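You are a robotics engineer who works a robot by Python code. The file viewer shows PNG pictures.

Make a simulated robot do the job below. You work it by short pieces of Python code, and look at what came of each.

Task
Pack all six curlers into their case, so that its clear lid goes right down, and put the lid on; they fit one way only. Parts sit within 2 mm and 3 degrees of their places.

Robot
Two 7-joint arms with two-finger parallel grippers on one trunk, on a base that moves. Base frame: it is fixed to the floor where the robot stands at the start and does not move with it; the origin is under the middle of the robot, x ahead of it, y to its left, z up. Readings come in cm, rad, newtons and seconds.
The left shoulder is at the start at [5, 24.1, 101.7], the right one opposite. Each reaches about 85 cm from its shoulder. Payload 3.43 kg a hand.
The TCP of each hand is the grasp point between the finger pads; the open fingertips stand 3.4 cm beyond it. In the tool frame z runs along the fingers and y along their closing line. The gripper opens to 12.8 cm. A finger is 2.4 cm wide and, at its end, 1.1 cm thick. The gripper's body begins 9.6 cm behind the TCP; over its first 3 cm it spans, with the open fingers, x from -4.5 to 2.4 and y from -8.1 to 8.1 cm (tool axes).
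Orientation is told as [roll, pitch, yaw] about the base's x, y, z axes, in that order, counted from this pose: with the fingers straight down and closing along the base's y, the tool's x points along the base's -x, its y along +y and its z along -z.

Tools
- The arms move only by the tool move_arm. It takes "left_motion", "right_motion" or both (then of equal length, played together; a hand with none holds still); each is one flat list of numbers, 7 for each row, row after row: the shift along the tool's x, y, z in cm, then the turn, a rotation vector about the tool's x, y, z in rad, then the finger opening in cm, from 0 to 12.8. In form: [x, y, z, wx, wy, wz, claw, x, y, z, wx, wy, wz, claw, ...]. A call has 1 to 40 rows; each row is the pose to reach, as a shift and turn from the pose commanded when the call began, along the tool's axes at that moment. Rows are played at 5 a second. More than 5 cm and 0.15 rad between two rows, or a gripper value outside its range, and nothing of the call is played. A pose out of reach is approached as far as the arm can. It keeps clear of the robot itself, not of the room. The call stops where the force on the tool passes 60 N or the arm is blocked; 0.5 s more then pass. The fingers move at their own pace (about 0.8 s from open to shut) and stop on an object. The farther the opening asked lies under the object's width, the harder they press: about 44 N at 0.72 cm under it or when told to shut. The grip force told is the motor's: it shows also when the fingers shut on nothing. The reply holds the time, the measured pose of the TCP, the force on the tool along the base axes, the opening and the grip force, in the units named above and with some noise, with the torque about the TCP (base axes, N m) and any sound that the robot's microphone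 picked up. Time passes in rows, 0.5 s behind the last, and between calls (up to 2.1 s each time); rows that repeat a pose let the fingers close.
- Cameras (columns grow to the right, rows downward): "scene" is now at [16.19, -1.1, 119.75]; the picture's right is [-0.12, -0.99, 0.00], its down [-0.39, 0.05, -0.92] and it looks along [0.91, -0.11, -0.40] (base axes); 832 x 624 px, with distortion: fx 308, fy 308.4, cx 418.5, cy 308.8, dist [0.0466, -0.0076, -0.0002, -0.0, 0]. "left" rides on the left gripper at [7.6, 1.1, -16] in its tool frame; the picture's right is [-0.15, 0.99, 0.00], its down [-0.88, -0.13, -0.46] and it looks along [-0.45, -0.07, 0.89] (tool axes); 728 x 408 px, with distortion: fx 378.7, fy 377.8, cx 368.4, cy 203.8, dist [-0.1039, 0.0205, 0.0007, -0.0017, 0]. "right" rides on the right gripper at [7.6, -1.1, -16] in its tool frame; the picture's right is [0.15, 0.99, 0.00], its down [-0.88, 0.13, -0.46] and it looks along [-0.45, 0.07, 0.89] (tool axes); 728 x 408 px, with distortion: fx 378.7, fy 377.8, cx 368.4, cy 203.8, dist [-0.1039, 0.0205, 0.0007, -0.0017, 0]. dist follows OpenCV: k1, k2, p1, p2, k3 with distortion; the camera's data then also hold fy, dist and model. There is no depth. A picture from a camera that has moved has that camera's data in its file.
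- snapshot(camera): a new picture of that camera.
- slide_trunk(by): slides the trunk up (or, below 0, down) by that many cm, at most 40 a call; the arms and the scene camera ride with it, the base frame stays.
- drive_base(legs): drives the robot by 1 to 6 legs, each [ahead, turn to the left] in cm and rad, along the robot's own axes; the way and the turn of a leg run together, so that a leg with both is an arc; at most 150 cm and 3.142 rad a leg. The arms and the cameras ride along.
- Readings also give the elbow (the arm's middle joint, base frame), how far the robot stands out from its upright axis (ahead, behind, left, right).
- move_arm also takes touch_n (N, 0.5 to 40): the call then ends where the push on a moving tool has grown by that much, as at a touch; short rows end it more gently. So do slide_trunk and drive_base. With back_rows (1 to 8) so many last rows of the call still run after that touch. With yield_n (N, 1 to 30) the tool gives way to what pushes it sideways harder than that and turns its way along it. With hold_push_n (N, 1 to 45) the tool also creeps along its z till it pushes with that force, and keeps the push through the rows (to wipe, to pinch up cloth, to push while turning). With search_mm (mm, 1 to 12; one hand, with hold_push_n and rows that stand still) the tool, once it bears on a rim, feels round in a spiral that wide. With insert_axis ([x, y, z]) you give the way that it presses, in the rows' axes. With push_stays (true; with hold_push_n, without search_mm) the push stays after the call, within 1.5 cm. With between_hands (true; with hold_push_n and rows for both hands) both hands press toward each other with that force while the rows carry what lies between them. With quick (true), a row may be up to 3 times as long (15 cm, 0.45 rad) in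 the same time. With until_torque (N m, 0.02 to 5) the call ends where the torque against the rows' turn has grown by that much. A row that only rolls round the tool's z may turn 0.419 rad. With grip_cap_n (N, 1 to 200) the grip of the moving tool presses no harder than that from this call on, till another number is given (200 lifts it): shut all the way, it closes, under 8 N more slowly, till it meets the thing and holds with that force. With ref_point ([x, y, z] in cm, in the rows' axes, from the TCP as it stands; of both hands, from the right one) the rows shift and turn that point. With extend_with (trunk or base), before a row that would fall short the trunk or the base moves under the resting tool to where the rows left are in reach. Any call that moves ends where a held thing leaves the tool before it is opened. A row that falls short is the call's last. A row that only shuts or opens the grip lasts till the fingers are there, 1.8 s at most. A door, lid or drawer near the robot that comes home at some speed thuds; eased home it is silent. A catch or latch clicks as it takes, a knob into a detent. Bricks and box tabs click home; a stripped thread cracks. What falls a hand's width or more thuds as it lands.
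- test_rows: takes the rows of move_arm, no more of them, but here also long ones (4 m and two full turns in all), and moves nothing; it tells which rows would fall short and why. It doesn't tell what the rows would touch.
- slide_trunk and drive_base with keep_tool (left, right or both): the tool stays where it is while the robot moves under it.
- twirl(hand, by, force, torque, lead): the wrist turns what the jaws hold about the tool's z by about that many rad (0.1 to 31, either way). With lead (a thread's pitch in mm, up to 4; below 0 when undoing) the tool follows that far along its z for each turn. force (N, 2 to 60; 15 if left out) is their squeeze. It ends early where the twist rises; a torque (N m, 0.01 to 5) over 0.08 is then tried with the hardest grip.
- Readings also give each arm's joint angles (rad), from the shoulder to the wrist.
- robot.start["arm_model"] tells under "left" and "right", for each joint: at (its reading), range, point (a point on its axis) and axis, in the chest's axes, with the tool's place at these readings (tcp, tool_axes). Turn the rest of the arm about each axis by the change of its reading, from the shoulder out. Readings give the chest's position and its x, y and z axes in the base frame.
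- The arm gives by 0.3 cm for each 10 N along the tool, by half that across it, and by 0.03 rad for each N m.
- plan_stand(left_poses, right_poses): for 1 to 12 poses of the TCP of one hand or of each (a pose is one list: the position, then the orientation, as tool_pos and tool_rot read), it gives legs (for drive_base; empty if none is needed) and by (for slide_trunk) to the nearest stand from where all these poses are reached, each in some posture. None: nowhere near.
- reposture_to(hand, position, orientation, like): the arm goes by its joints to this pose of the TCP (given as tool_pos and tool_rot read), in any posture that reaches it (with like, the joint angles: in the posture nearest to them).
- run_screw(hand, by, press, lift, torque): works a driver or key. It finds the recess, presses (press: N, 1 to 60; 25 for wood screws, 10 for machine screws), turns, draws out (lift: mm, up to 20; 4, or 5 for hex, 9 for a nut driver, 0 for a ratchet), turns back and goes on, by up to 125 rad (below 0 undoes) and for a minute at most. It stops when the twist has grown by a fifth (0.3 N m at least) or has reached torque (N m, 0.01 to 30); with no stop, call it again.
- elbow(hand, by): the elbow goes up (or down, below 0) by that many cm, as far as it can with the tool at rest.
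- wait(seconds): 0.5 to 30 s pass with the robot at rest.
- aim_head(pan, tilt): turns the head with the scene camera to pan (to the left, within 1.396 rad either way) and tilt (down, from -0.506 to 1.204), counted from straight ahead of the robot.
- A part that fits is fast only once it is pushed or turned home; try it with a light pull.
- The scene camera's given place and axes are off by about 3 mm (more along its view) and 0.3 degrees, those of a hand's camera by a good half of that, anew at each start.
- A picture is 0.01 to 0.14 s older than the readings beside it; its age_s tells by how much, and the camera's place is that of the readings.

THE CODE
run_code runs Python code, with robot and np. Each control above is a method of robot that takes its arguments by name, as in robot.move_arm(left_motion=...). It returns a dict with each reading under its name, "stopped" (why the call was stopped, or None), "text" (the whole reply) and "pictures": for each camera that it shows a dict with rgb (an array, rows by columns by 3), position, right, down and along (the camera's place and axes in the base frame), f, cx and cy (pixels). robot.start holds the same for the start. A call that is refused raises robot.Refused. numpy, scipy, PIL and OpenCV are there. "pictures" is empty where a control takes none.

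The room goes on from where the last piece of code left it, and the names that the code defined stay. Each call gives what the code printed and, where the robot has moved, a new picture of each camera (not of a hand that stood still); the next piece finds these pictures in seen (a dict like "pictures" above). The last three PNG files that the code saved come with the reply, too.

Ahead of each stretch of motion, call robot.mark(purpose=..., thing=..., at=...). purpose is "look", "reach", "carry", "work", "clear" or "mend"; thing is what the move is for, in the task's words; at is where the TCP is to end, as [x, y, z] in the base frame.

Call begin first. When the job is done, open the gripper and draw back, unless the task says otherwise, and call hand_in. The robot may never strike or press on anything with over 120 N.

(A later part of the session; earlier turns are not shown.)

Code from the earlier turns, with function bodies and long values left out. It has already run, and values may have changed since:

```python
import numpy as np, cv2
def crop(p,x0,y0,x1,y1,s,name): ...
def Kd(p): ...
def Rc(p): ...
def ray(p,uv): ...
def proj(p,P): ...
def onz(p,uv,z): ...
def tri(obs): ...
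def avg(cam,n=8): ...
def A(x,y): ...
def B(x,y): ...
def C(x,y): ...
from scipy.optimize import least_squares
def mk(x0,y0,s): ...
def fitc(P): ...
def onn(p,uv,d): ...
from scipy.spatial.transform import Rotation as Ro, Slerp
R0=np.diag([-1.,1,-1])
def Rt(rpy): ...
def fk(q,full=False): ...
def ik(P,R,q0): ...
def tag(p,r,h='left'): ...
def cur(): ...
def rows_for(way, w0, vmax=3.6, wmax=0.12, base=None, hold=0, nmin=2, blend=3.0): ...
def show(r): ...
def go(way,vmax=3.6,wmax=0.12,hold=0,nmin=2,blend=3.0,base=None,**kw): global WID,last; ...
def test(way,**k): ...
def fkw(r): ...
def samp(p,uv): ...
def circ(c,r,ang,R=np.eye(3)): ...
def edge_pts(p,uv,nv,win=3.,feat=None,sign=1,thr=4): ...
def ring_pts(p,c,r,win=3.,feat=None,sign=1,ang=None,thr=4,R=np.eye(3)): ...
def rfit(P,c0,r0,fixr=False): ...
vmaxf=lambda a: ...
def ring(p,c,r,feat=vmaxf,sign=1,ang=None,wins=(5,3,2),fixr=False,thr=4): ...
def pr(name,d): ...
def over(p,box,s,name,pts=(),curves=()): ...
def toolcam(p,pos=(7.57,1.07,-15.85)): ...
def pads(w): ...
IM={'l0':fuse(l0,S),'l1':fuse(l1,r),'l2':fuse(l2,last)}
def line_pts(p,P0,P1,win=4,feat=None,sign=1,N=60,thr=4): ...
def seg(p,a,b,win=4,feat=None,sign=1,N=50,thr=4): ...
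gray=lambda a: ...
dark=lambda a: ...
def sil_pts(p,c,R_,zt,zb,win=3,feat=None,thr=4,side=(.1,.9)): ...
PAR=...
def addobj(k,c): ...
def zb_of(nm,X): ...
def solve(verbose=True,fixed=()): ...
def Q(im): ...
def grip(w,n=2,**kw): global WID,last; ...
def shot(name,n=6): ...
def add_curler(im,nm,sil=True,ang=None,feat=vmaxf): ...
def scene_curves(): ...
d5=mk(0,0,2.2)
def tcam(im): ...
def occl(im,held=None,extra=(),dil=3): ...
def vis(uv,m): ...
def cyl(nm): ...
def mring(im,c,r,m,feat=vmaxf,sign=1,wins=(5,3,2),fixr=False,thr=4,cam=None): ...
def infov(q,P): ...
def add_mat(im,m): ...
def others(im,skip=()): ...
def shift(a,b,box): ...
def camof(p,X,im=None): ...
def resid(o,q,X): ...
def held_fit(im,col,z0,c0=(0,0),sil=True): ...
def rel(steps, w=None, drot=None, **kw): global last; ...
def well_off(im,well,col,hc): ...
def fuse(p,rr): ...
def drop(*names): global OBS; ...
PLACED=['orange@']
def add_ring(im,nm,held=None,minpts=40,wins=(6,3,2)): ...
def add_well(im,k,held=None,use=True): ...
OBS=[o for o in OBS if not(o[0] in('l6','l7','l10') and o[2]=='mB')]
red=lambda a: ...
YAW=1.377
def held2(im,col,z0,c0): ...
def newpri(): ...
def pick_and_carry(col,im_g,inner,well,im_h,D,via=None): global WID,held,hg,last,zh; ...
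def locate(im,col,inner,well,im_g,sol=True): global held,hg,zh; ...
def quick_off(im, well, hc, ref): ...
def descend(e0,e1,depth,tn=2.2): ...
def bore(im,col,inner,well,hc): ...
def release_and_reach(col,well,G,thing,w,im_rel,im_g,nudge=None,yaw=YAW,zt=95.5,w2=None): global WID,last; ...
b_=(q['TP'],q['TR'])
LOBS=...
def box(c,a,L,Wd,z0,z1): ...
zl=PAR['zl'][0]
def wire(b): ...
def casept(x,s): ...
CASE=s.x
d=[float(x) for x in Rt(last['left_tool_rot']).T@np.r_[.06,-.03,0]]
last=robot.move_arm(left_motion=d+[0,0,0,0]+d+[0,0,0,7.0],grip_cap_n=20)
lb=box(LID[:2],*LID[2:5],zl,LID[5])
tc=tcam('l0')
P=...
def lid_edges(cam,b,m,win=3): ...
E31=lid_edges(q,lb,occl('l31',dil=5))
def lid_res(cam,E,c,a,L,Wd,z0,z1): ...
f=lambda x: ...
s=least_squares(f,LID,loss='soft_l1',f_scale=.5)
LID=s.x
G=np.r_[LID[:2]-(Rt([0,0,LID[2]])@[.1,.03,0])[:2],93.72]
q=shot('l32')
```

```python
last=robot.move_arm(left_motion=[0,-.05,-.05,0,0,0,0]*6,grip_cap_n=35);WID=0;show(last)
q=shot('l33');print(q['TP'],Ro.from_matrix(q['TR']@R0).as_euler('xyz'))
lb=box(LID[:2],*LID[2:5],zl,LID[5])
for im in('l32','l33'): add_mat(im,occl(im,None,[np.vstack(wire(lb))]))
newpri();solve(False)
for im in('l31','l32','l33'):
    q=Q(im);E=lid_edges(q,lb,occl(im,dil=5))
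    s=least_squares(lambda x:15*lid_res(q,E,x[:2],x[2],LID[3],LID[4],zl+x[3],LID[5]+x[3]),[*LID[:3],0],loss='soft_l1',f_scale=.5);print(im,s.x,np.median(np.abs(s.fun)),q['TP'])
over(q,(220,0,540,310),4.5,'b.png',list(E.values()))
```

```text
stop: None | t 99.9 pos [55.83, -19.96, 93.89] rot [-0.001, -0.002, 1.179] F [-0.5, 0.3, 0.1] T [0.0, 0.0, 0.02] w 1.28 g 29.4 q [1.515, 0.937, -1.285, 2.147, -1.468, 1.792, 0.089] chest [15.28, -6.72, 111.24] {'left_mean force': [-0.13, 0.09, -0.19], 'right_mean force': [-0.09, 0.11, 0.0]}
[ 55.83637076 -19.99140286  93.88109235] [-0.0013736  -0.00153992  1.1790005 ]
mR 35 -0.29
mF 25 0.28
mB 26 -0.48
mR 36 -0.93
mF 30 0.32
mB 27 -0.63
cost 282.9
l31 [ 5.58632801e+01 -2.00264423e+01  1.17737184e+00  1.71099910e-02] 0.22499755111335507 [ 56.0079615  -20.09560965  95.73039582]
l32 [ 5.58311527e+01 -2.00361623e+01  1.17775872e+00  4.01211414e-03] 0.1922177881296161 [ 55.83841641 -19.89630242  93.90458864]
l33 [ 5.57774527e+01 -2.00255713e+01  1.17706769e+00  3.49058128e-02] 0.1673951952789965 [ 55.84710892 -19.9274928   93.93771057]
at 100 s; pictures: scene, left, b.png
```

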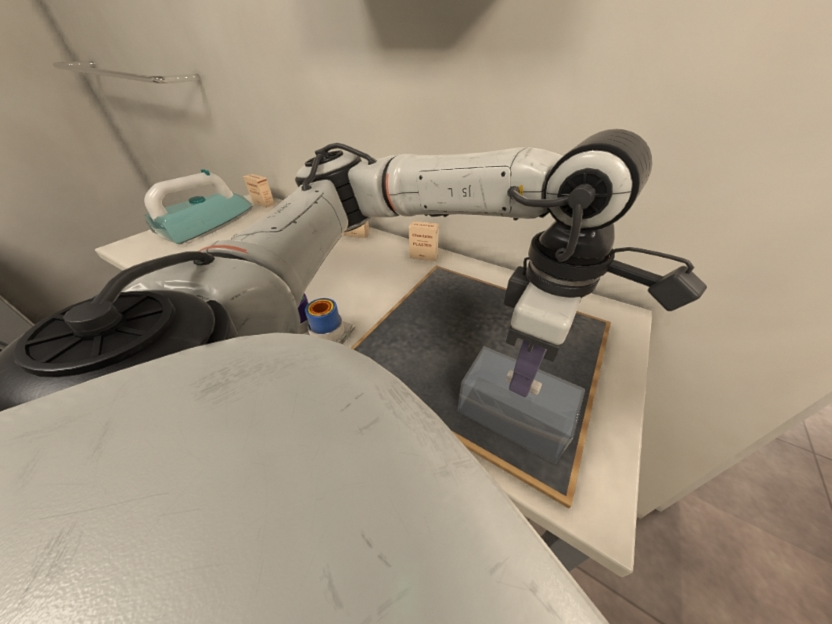

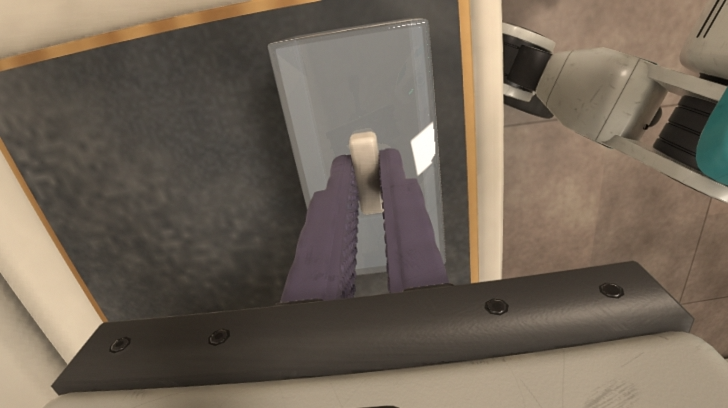

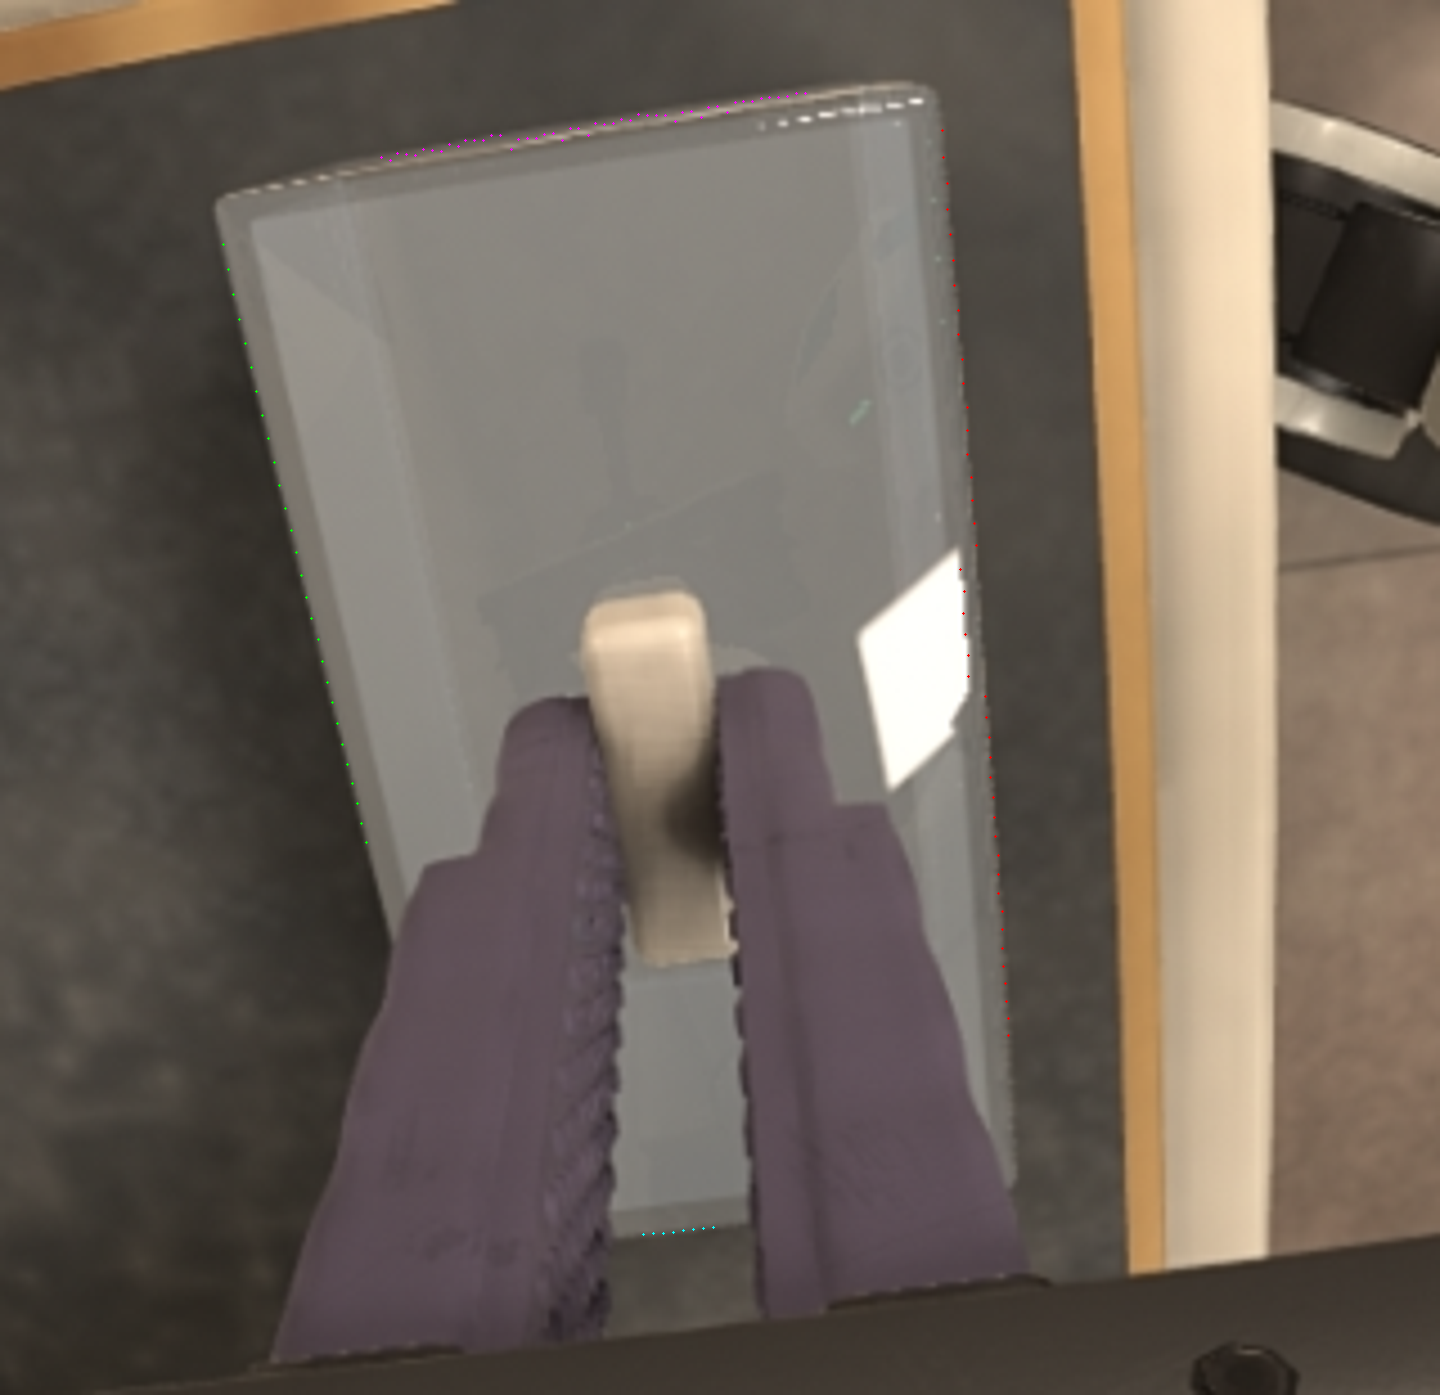

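```python
q=Q('l33');lc=q['TR'].T@(np.r_[s.x[:2],LID[5]+s.x[3]]-q['TP']);dyaw=s.x[2]-Ro.from_matrix(q['TR']@R0).as_euler('xyz')[2];LH=LID[5]-zl;print(lc,dyaw,LH)
CC=np.array([68.50,17.88]);CA=1.377;yl=CA-dyaw
tg=CC-(Rt([0,0,yl])@lc)[:2];P=q['TP'];mid=P[:2]+(tg-P[:2])*.42
way=[([P[0]+.1,P[1]+.3,P[2]+3],1.18,0),([*mid,101.9],1.27,0),([*tg,102.2],yl,0),([*tg,101.1],yl,0)]
test(way+[([*tg,93.4],yl,0)],vmax=2.5,base=(P,q['TR']))
robot.mark(purpose='carry',thing='clear lid',at=[*tg,93.5])
go(way,vmax=2.5,base=(P,q['TR']),blend=1.6)
q=shot('l34');print(q['TP'],tg,Ro.from_matrix(q['TR']@R0).as_euler('xyz'))
crop(q,220,0,540,310,4.5,'a.png')
```

```text
[0.12374169 0.0347572  3.76355293] -0.002538720602982769 7.480109740050466
every row is in reach
stop: None | t 104.6 pos [68.51, 18.07, 101.05] rot [-0.004, 0.003, 1.384] F [1.0, 0.1, 0.1] T [-0.02, 0.01, 0.01] w 1.28 g 28.9 q [1.164, 2.264, -0.974, 1.984, -1.223, 1.709, -1.1] chest [15.28, -6.71, 111.25] {}
[ 68.45648638  18.01880435 100.99810689] [68.55764595 17.99487825] [-0.00354226  0.00160789  1.38373092]
at 105 s; pictures: scene, left, a.png
```

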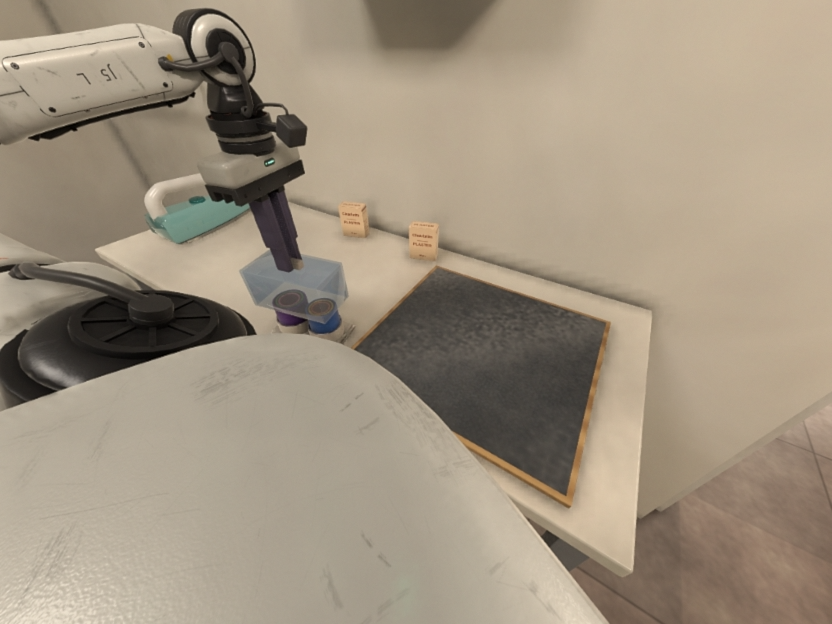

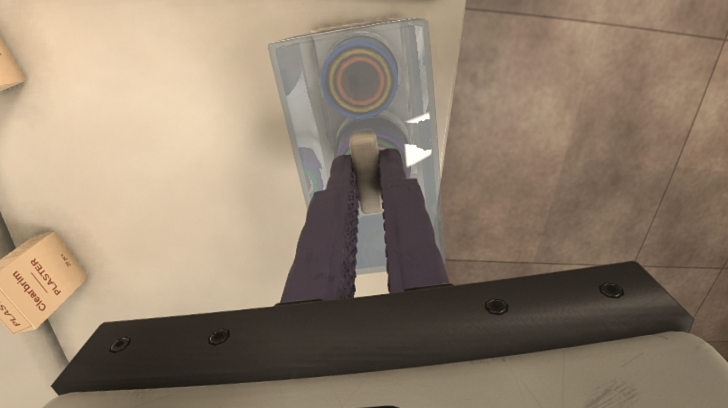

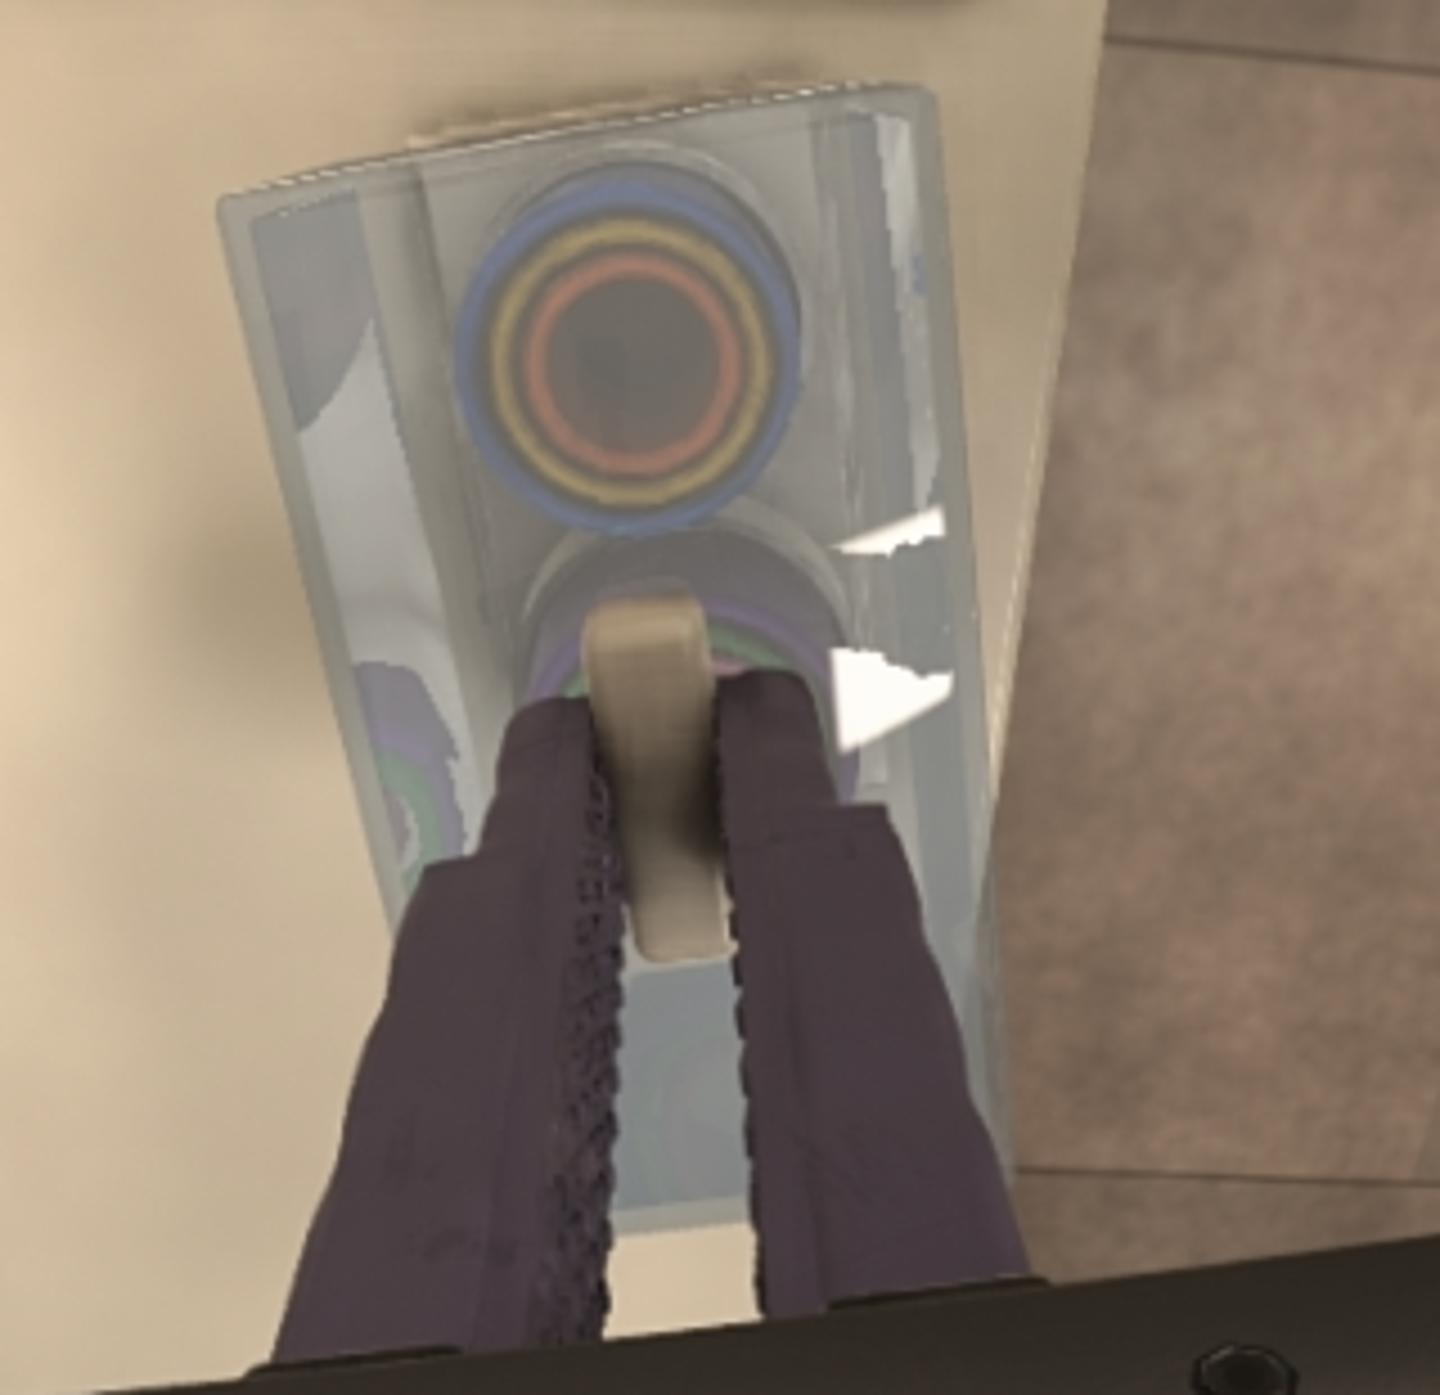

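```python
q33=Q('l33');RL=q33['TR'].T@Ro.from_euler('z',s.x[2]).as_matrix()
def lid_state(im):
    q=Q(im);sh=[]
    for k,ft in(('orange@',lambda a:a[...,0]),('yellow@',lambda a:a[...,0]+a[...,1])):
        d=ring(q,[*PAR['c_'+k],PAR['zf'][0]+PAR['H'][0]],PAR['r_'+k[:-1]][0]+.17,ft,0,wins=(3,2,2),thr=.5);sh.append(d['c'][:2]-PAR['c_'+k]);print(k,sh[-1],d['r'],d['e'],d['n'])
    sh=np.mean(sh,0);R=q['TR']@RL;top=q['TP']+q['TR']@lc;bot=top-R[:,2]*LH;eu=Ro.from_matrix(R).as_euler('xyz')
    b=lambda s_:bot+R@np.array([s_[0]*LID[3]/2,s_[1]*LID[4]/2,s_[2]*LH])
    print('lid bottom',bot,'euler',eu,'need',CC+sh-bot[:2],'yaw need',CA-eu[2])
    over(q,(220,0,540,310),4.5,'b.png',curves=wire(b)+[wire(box(CC+sh,CA,CASE[3]-.66,CASE[4]-.66,82.3,82.76))[1]])
    return CC+sh-bot[:2],eu,bot
for bx in[(350,128,380,148),(358,205,385,220),(357,262,386,282)]:
    try: print(shift(IM['l33'],IM['l34'],bx))
    except Exception as ex: print('n/a')
e,eu,bot=lid_state('l34')
qq=dict(q33);qq['rgb']=IM['l34']['rgb'];qq['rgbf']=IM['l34']['rgbf'];E=lid_edges(qq,box(s.x[:2],s.x[2],LID[3],LID[4],zl,LID[5]),occl('l34',dil=5),2)
s2=least_squares(lambda x:15*lid_res(qq,E,x[:2],x[2],LID[3],LID[4],zl+x[3],LID[5]+x[3]),s.x,loss='soft_l1',f_scale=.5);print('change in grip',s2.x-s.x)
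```

```text
[ 0.61180747 -1.761539  ]
[0.3166412  0.19824506]
n/a
orange@ [ 0.00672494 -0.01172964] 1.565 0.002 90
yellow@ [ 0.01895612 -0.00480959] 2.079 0.001 90
lid bottom [68.41753366 17.86866436 89.75459842] euler [-0.00148905  0.00333468  1.38118963] need [0.09530687 0.00306603] yaw need -0.004189627104821625
change in grip [ 0.00395827 -0.01878905 -0.0016195  -0.00116275]
at 105 s; pictures: b.png
```

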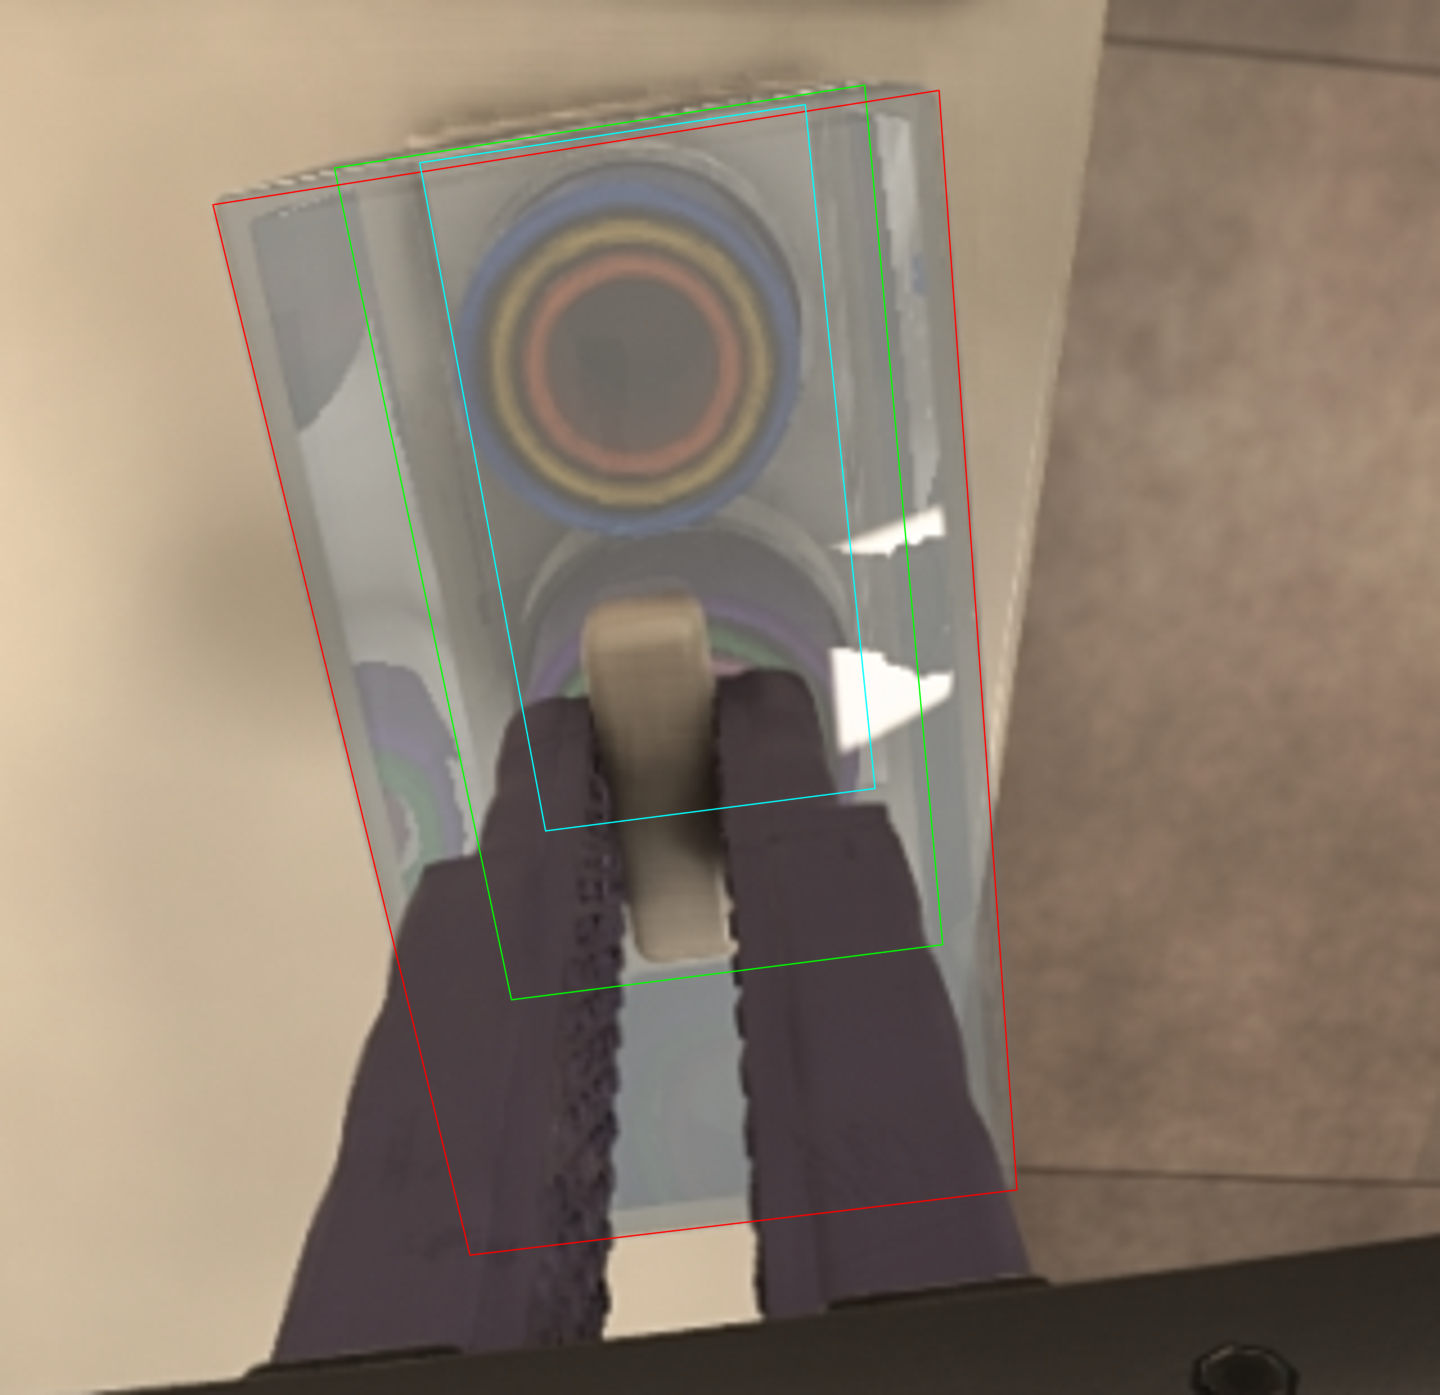

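```python
rel([(.05,.04,-z) for z in[.2,.5,.9,1.4,1.9,2.4,2.9,3.4,3.9,4.3,4.7,5.2,5.7,6.1,6.35]],drot=[.001,-.002,-.002],touch_n=2.5)
q=shot('l35');print(q['TP']);e,eu,bot=lid_state('l35');crop(q,220,0,540,310,4.5,'a.png')
```

```text
stop: None | t 107.9 pos [68.52, 18.19, 94.66] rot [0.003, 0.001, 1.381] F [0.4, 0.7, -1.6] T [0.0, 0.02, 0.0] w 1.28 g 29.0 q [1.182, 2.272, -1.185, 2.051, -1.312, 1.525, -1.105] chest [15.29, -6.71, 111.25] {}
[68.55768108 18.10898381 94.65293858]
orange@ [0.01572494 0.03727036] 1.572 0.005 89
yellow@ [0.03195612 0.05019041] 2.08 0.005 89
lid bottom [68.46055613 17.97160819 83.40961894] euler [0.00375878 0.0032162  1.37773727] need [ 0.0632844  -0.04787781] yaw need -0.0007372695959559916
at 108 s; pictures: scene, left, b.png, a.png
```

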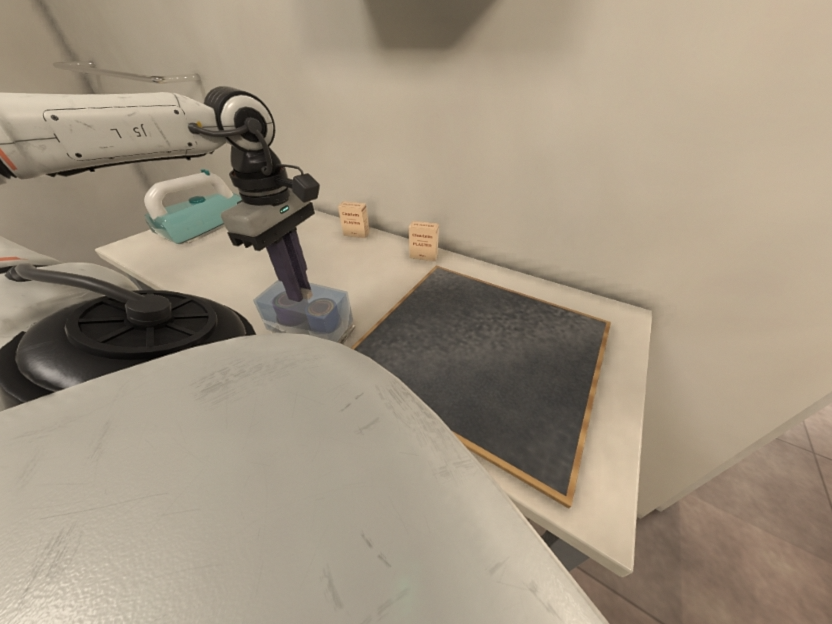

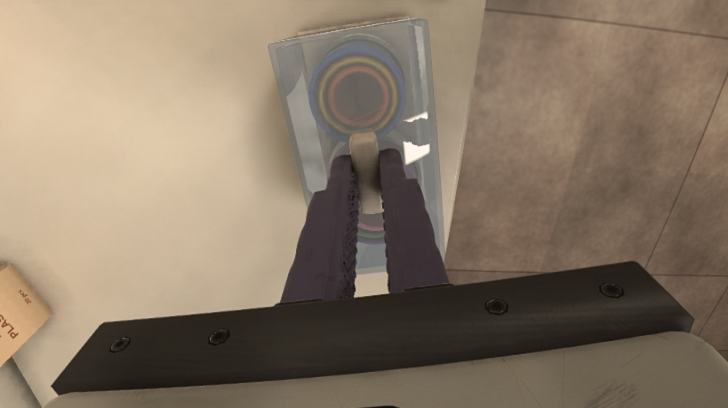

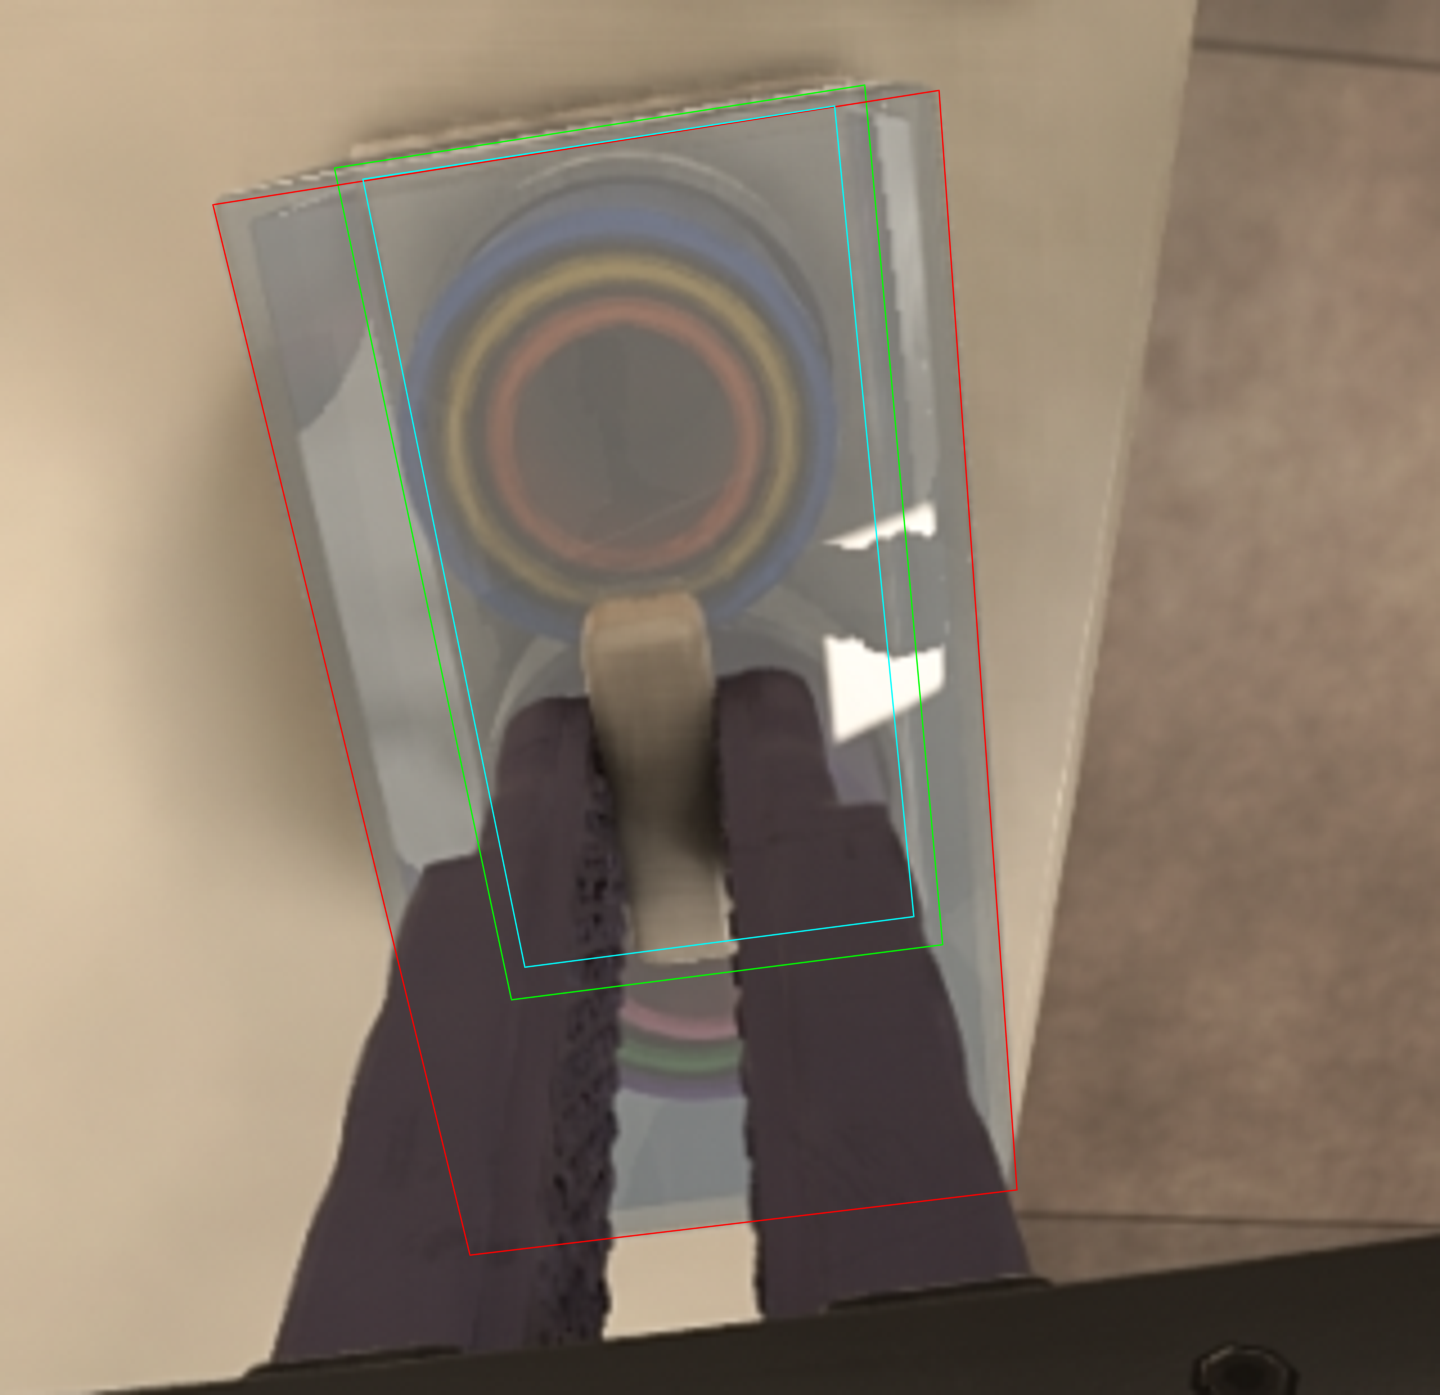

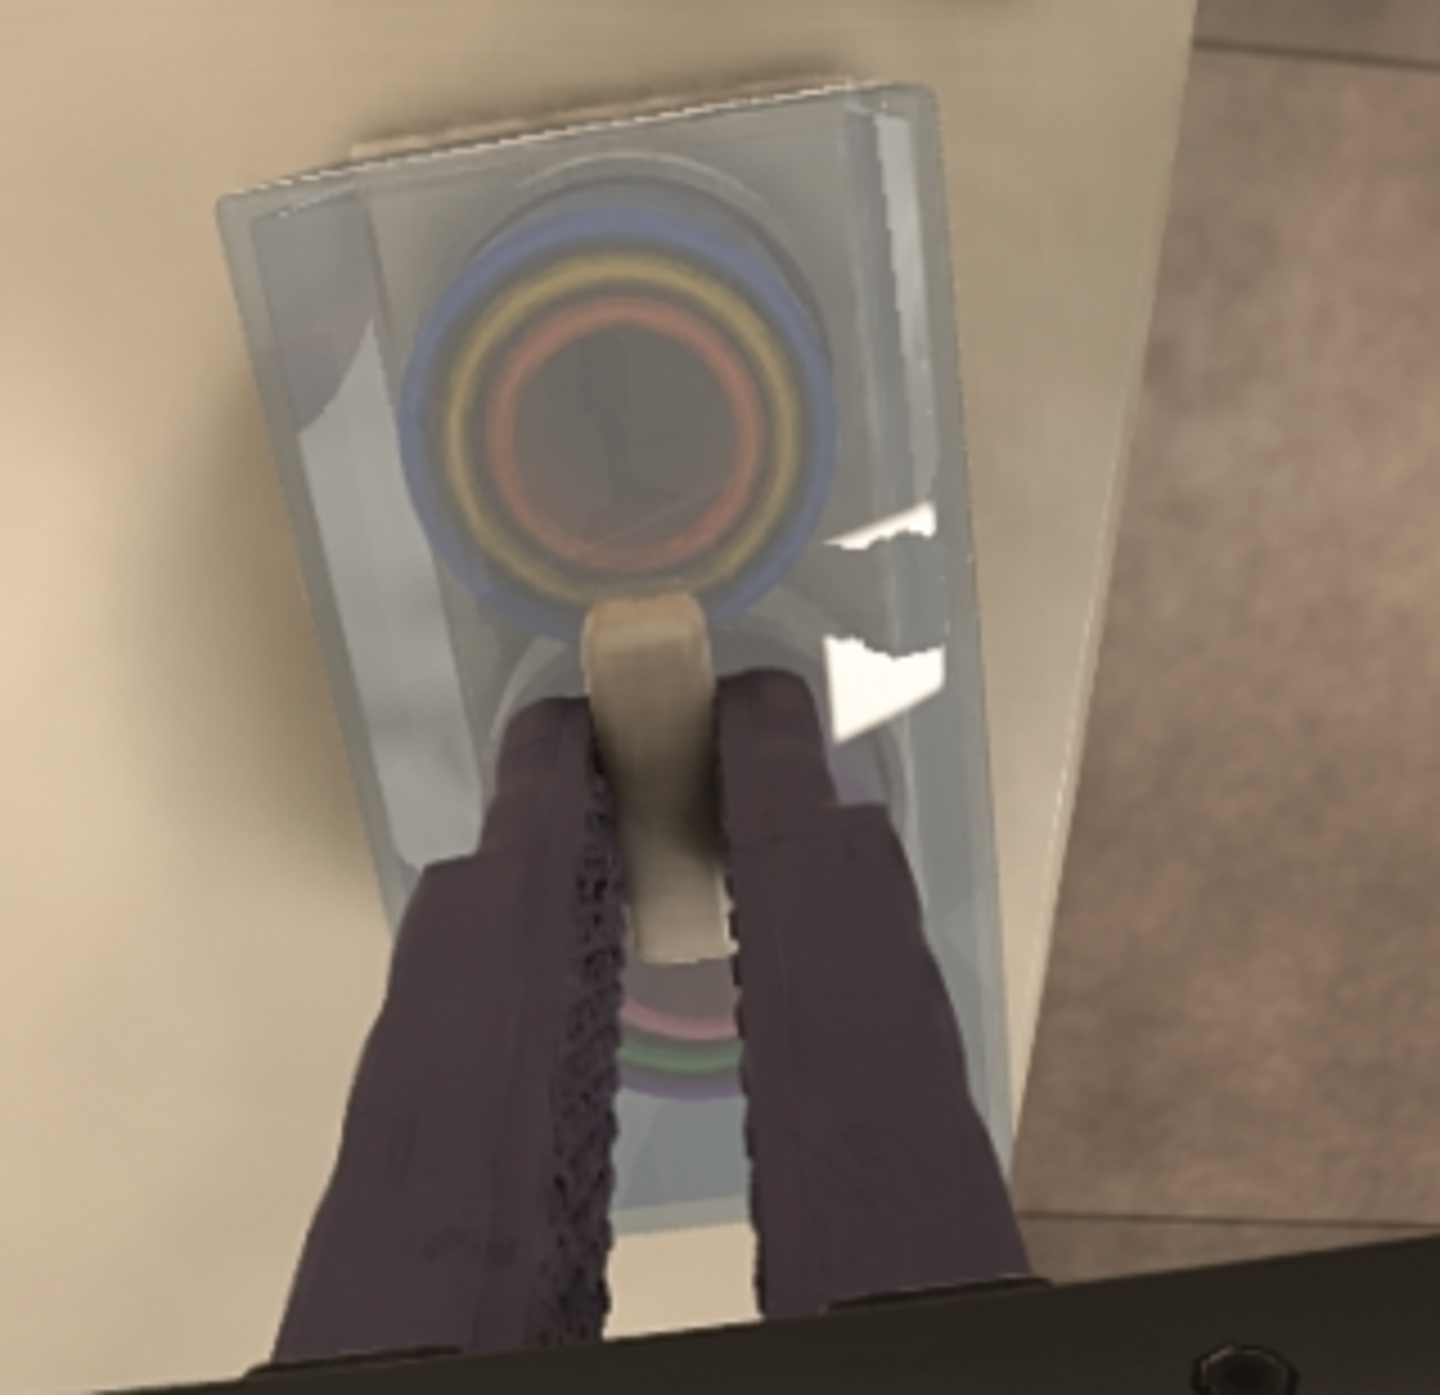

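```python
rel([(.06,-.04,-z) for z in[.12,.3,.45,.58,.7,.82,.92,1.0,1.08,1.16,1.24,1.32,1.4,1.48,1.56]],touch_n=4)
q=shot('l36');print(q['TP']);e,eu,bot=lid_state('l36');crop(q,220,0,540,310,4.5,'a.png');print(last['text'])
```

```text
stop: stopped in row 13 (left hand): the force on the tool changed by as much as was asked; the commanded pose now lies on the row's line, as far along as the tool got | t 111.0 pos [68.58, 17.87, 93.52] rot [0.001, -0.001, 1.379] F [-0.6, -0.7, 0.4] T [0.07, -0.07, -0.01] w 1.28 g 29.3 q [1.176, 2.267, -1.22, 2.059, -1.332, 1.491, -1.1] chest [15.28, -6.72, 111.24] {}
[68.55075765 17.96285309 93.54098205]
orange@ [-0.00927506  0.02327036] 1.58 0.003 85
yellow@ [-0.00404388  0.02719041] 2.08 0.005 89
lid bottom [68.47631355 17.84621261 82.29725513] euler [2.11328711e-03 1.02692794e-03 1.37602567e+00] need [0.01702698 0.05901778] yaw need 0.0009743322037059077
time_s: 111.0
left_tool_pos: [68.58, 17.87, 93.52]
left_tool_rot: [0.001, -0.001, 1.379]
left_force: [-0.6, -0.7, 0.4]
left_ft_torque: [0.07, -0.07, -0.01]
left_width: 1.28
left_grip_force: 29.3
left_joint angles: [1.176, 2.267, -1.22, 2.059, -1.332, 1.491, -1.1]
left_elbow: [43.87, 34.75, 119.01]
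right_tool_pos: [28.99, -48.64, 123.84]
right_tool_rot: [0.001, 0.0, -0.837]
right_force: [-0.3, -0.5, 0.2]
right_ft_torque: [0.01, 0.01, -0.03]
right_width: 12.82
right_grip_force: 0.2
right_joint angles: [2.496, 0.506, -1.782, 1.302, -0.834, 2.014, -2.262]
right_elbow: [2.31, -48.09, 133.56]
left joints allow a turn about the tool's z of: [1.92, -4.363]
trunk travel left (down, up): [-28.4, 11.7]
robot x, y, heading: [15.31, -6.63, -0.84]
stands out: [45.1, 28.0, 62.0, 44.3]
chest position: [15.28, -6.72, 111.24]
chest axes: [[0.6709, -0.7416, 0.0], [0.7416, 0.6709, 0.0001], [-0.0001, -0.0001, 1.0]]
head pan, tilt: [0.998, 0.721]
stopped in row 13 (left hand): the force on the tool changed by as much as was asked; the commanded pose now lies on the row's line, as far along as the tool got
at 111 s; pictures: scene, left, b.png, a.png
```

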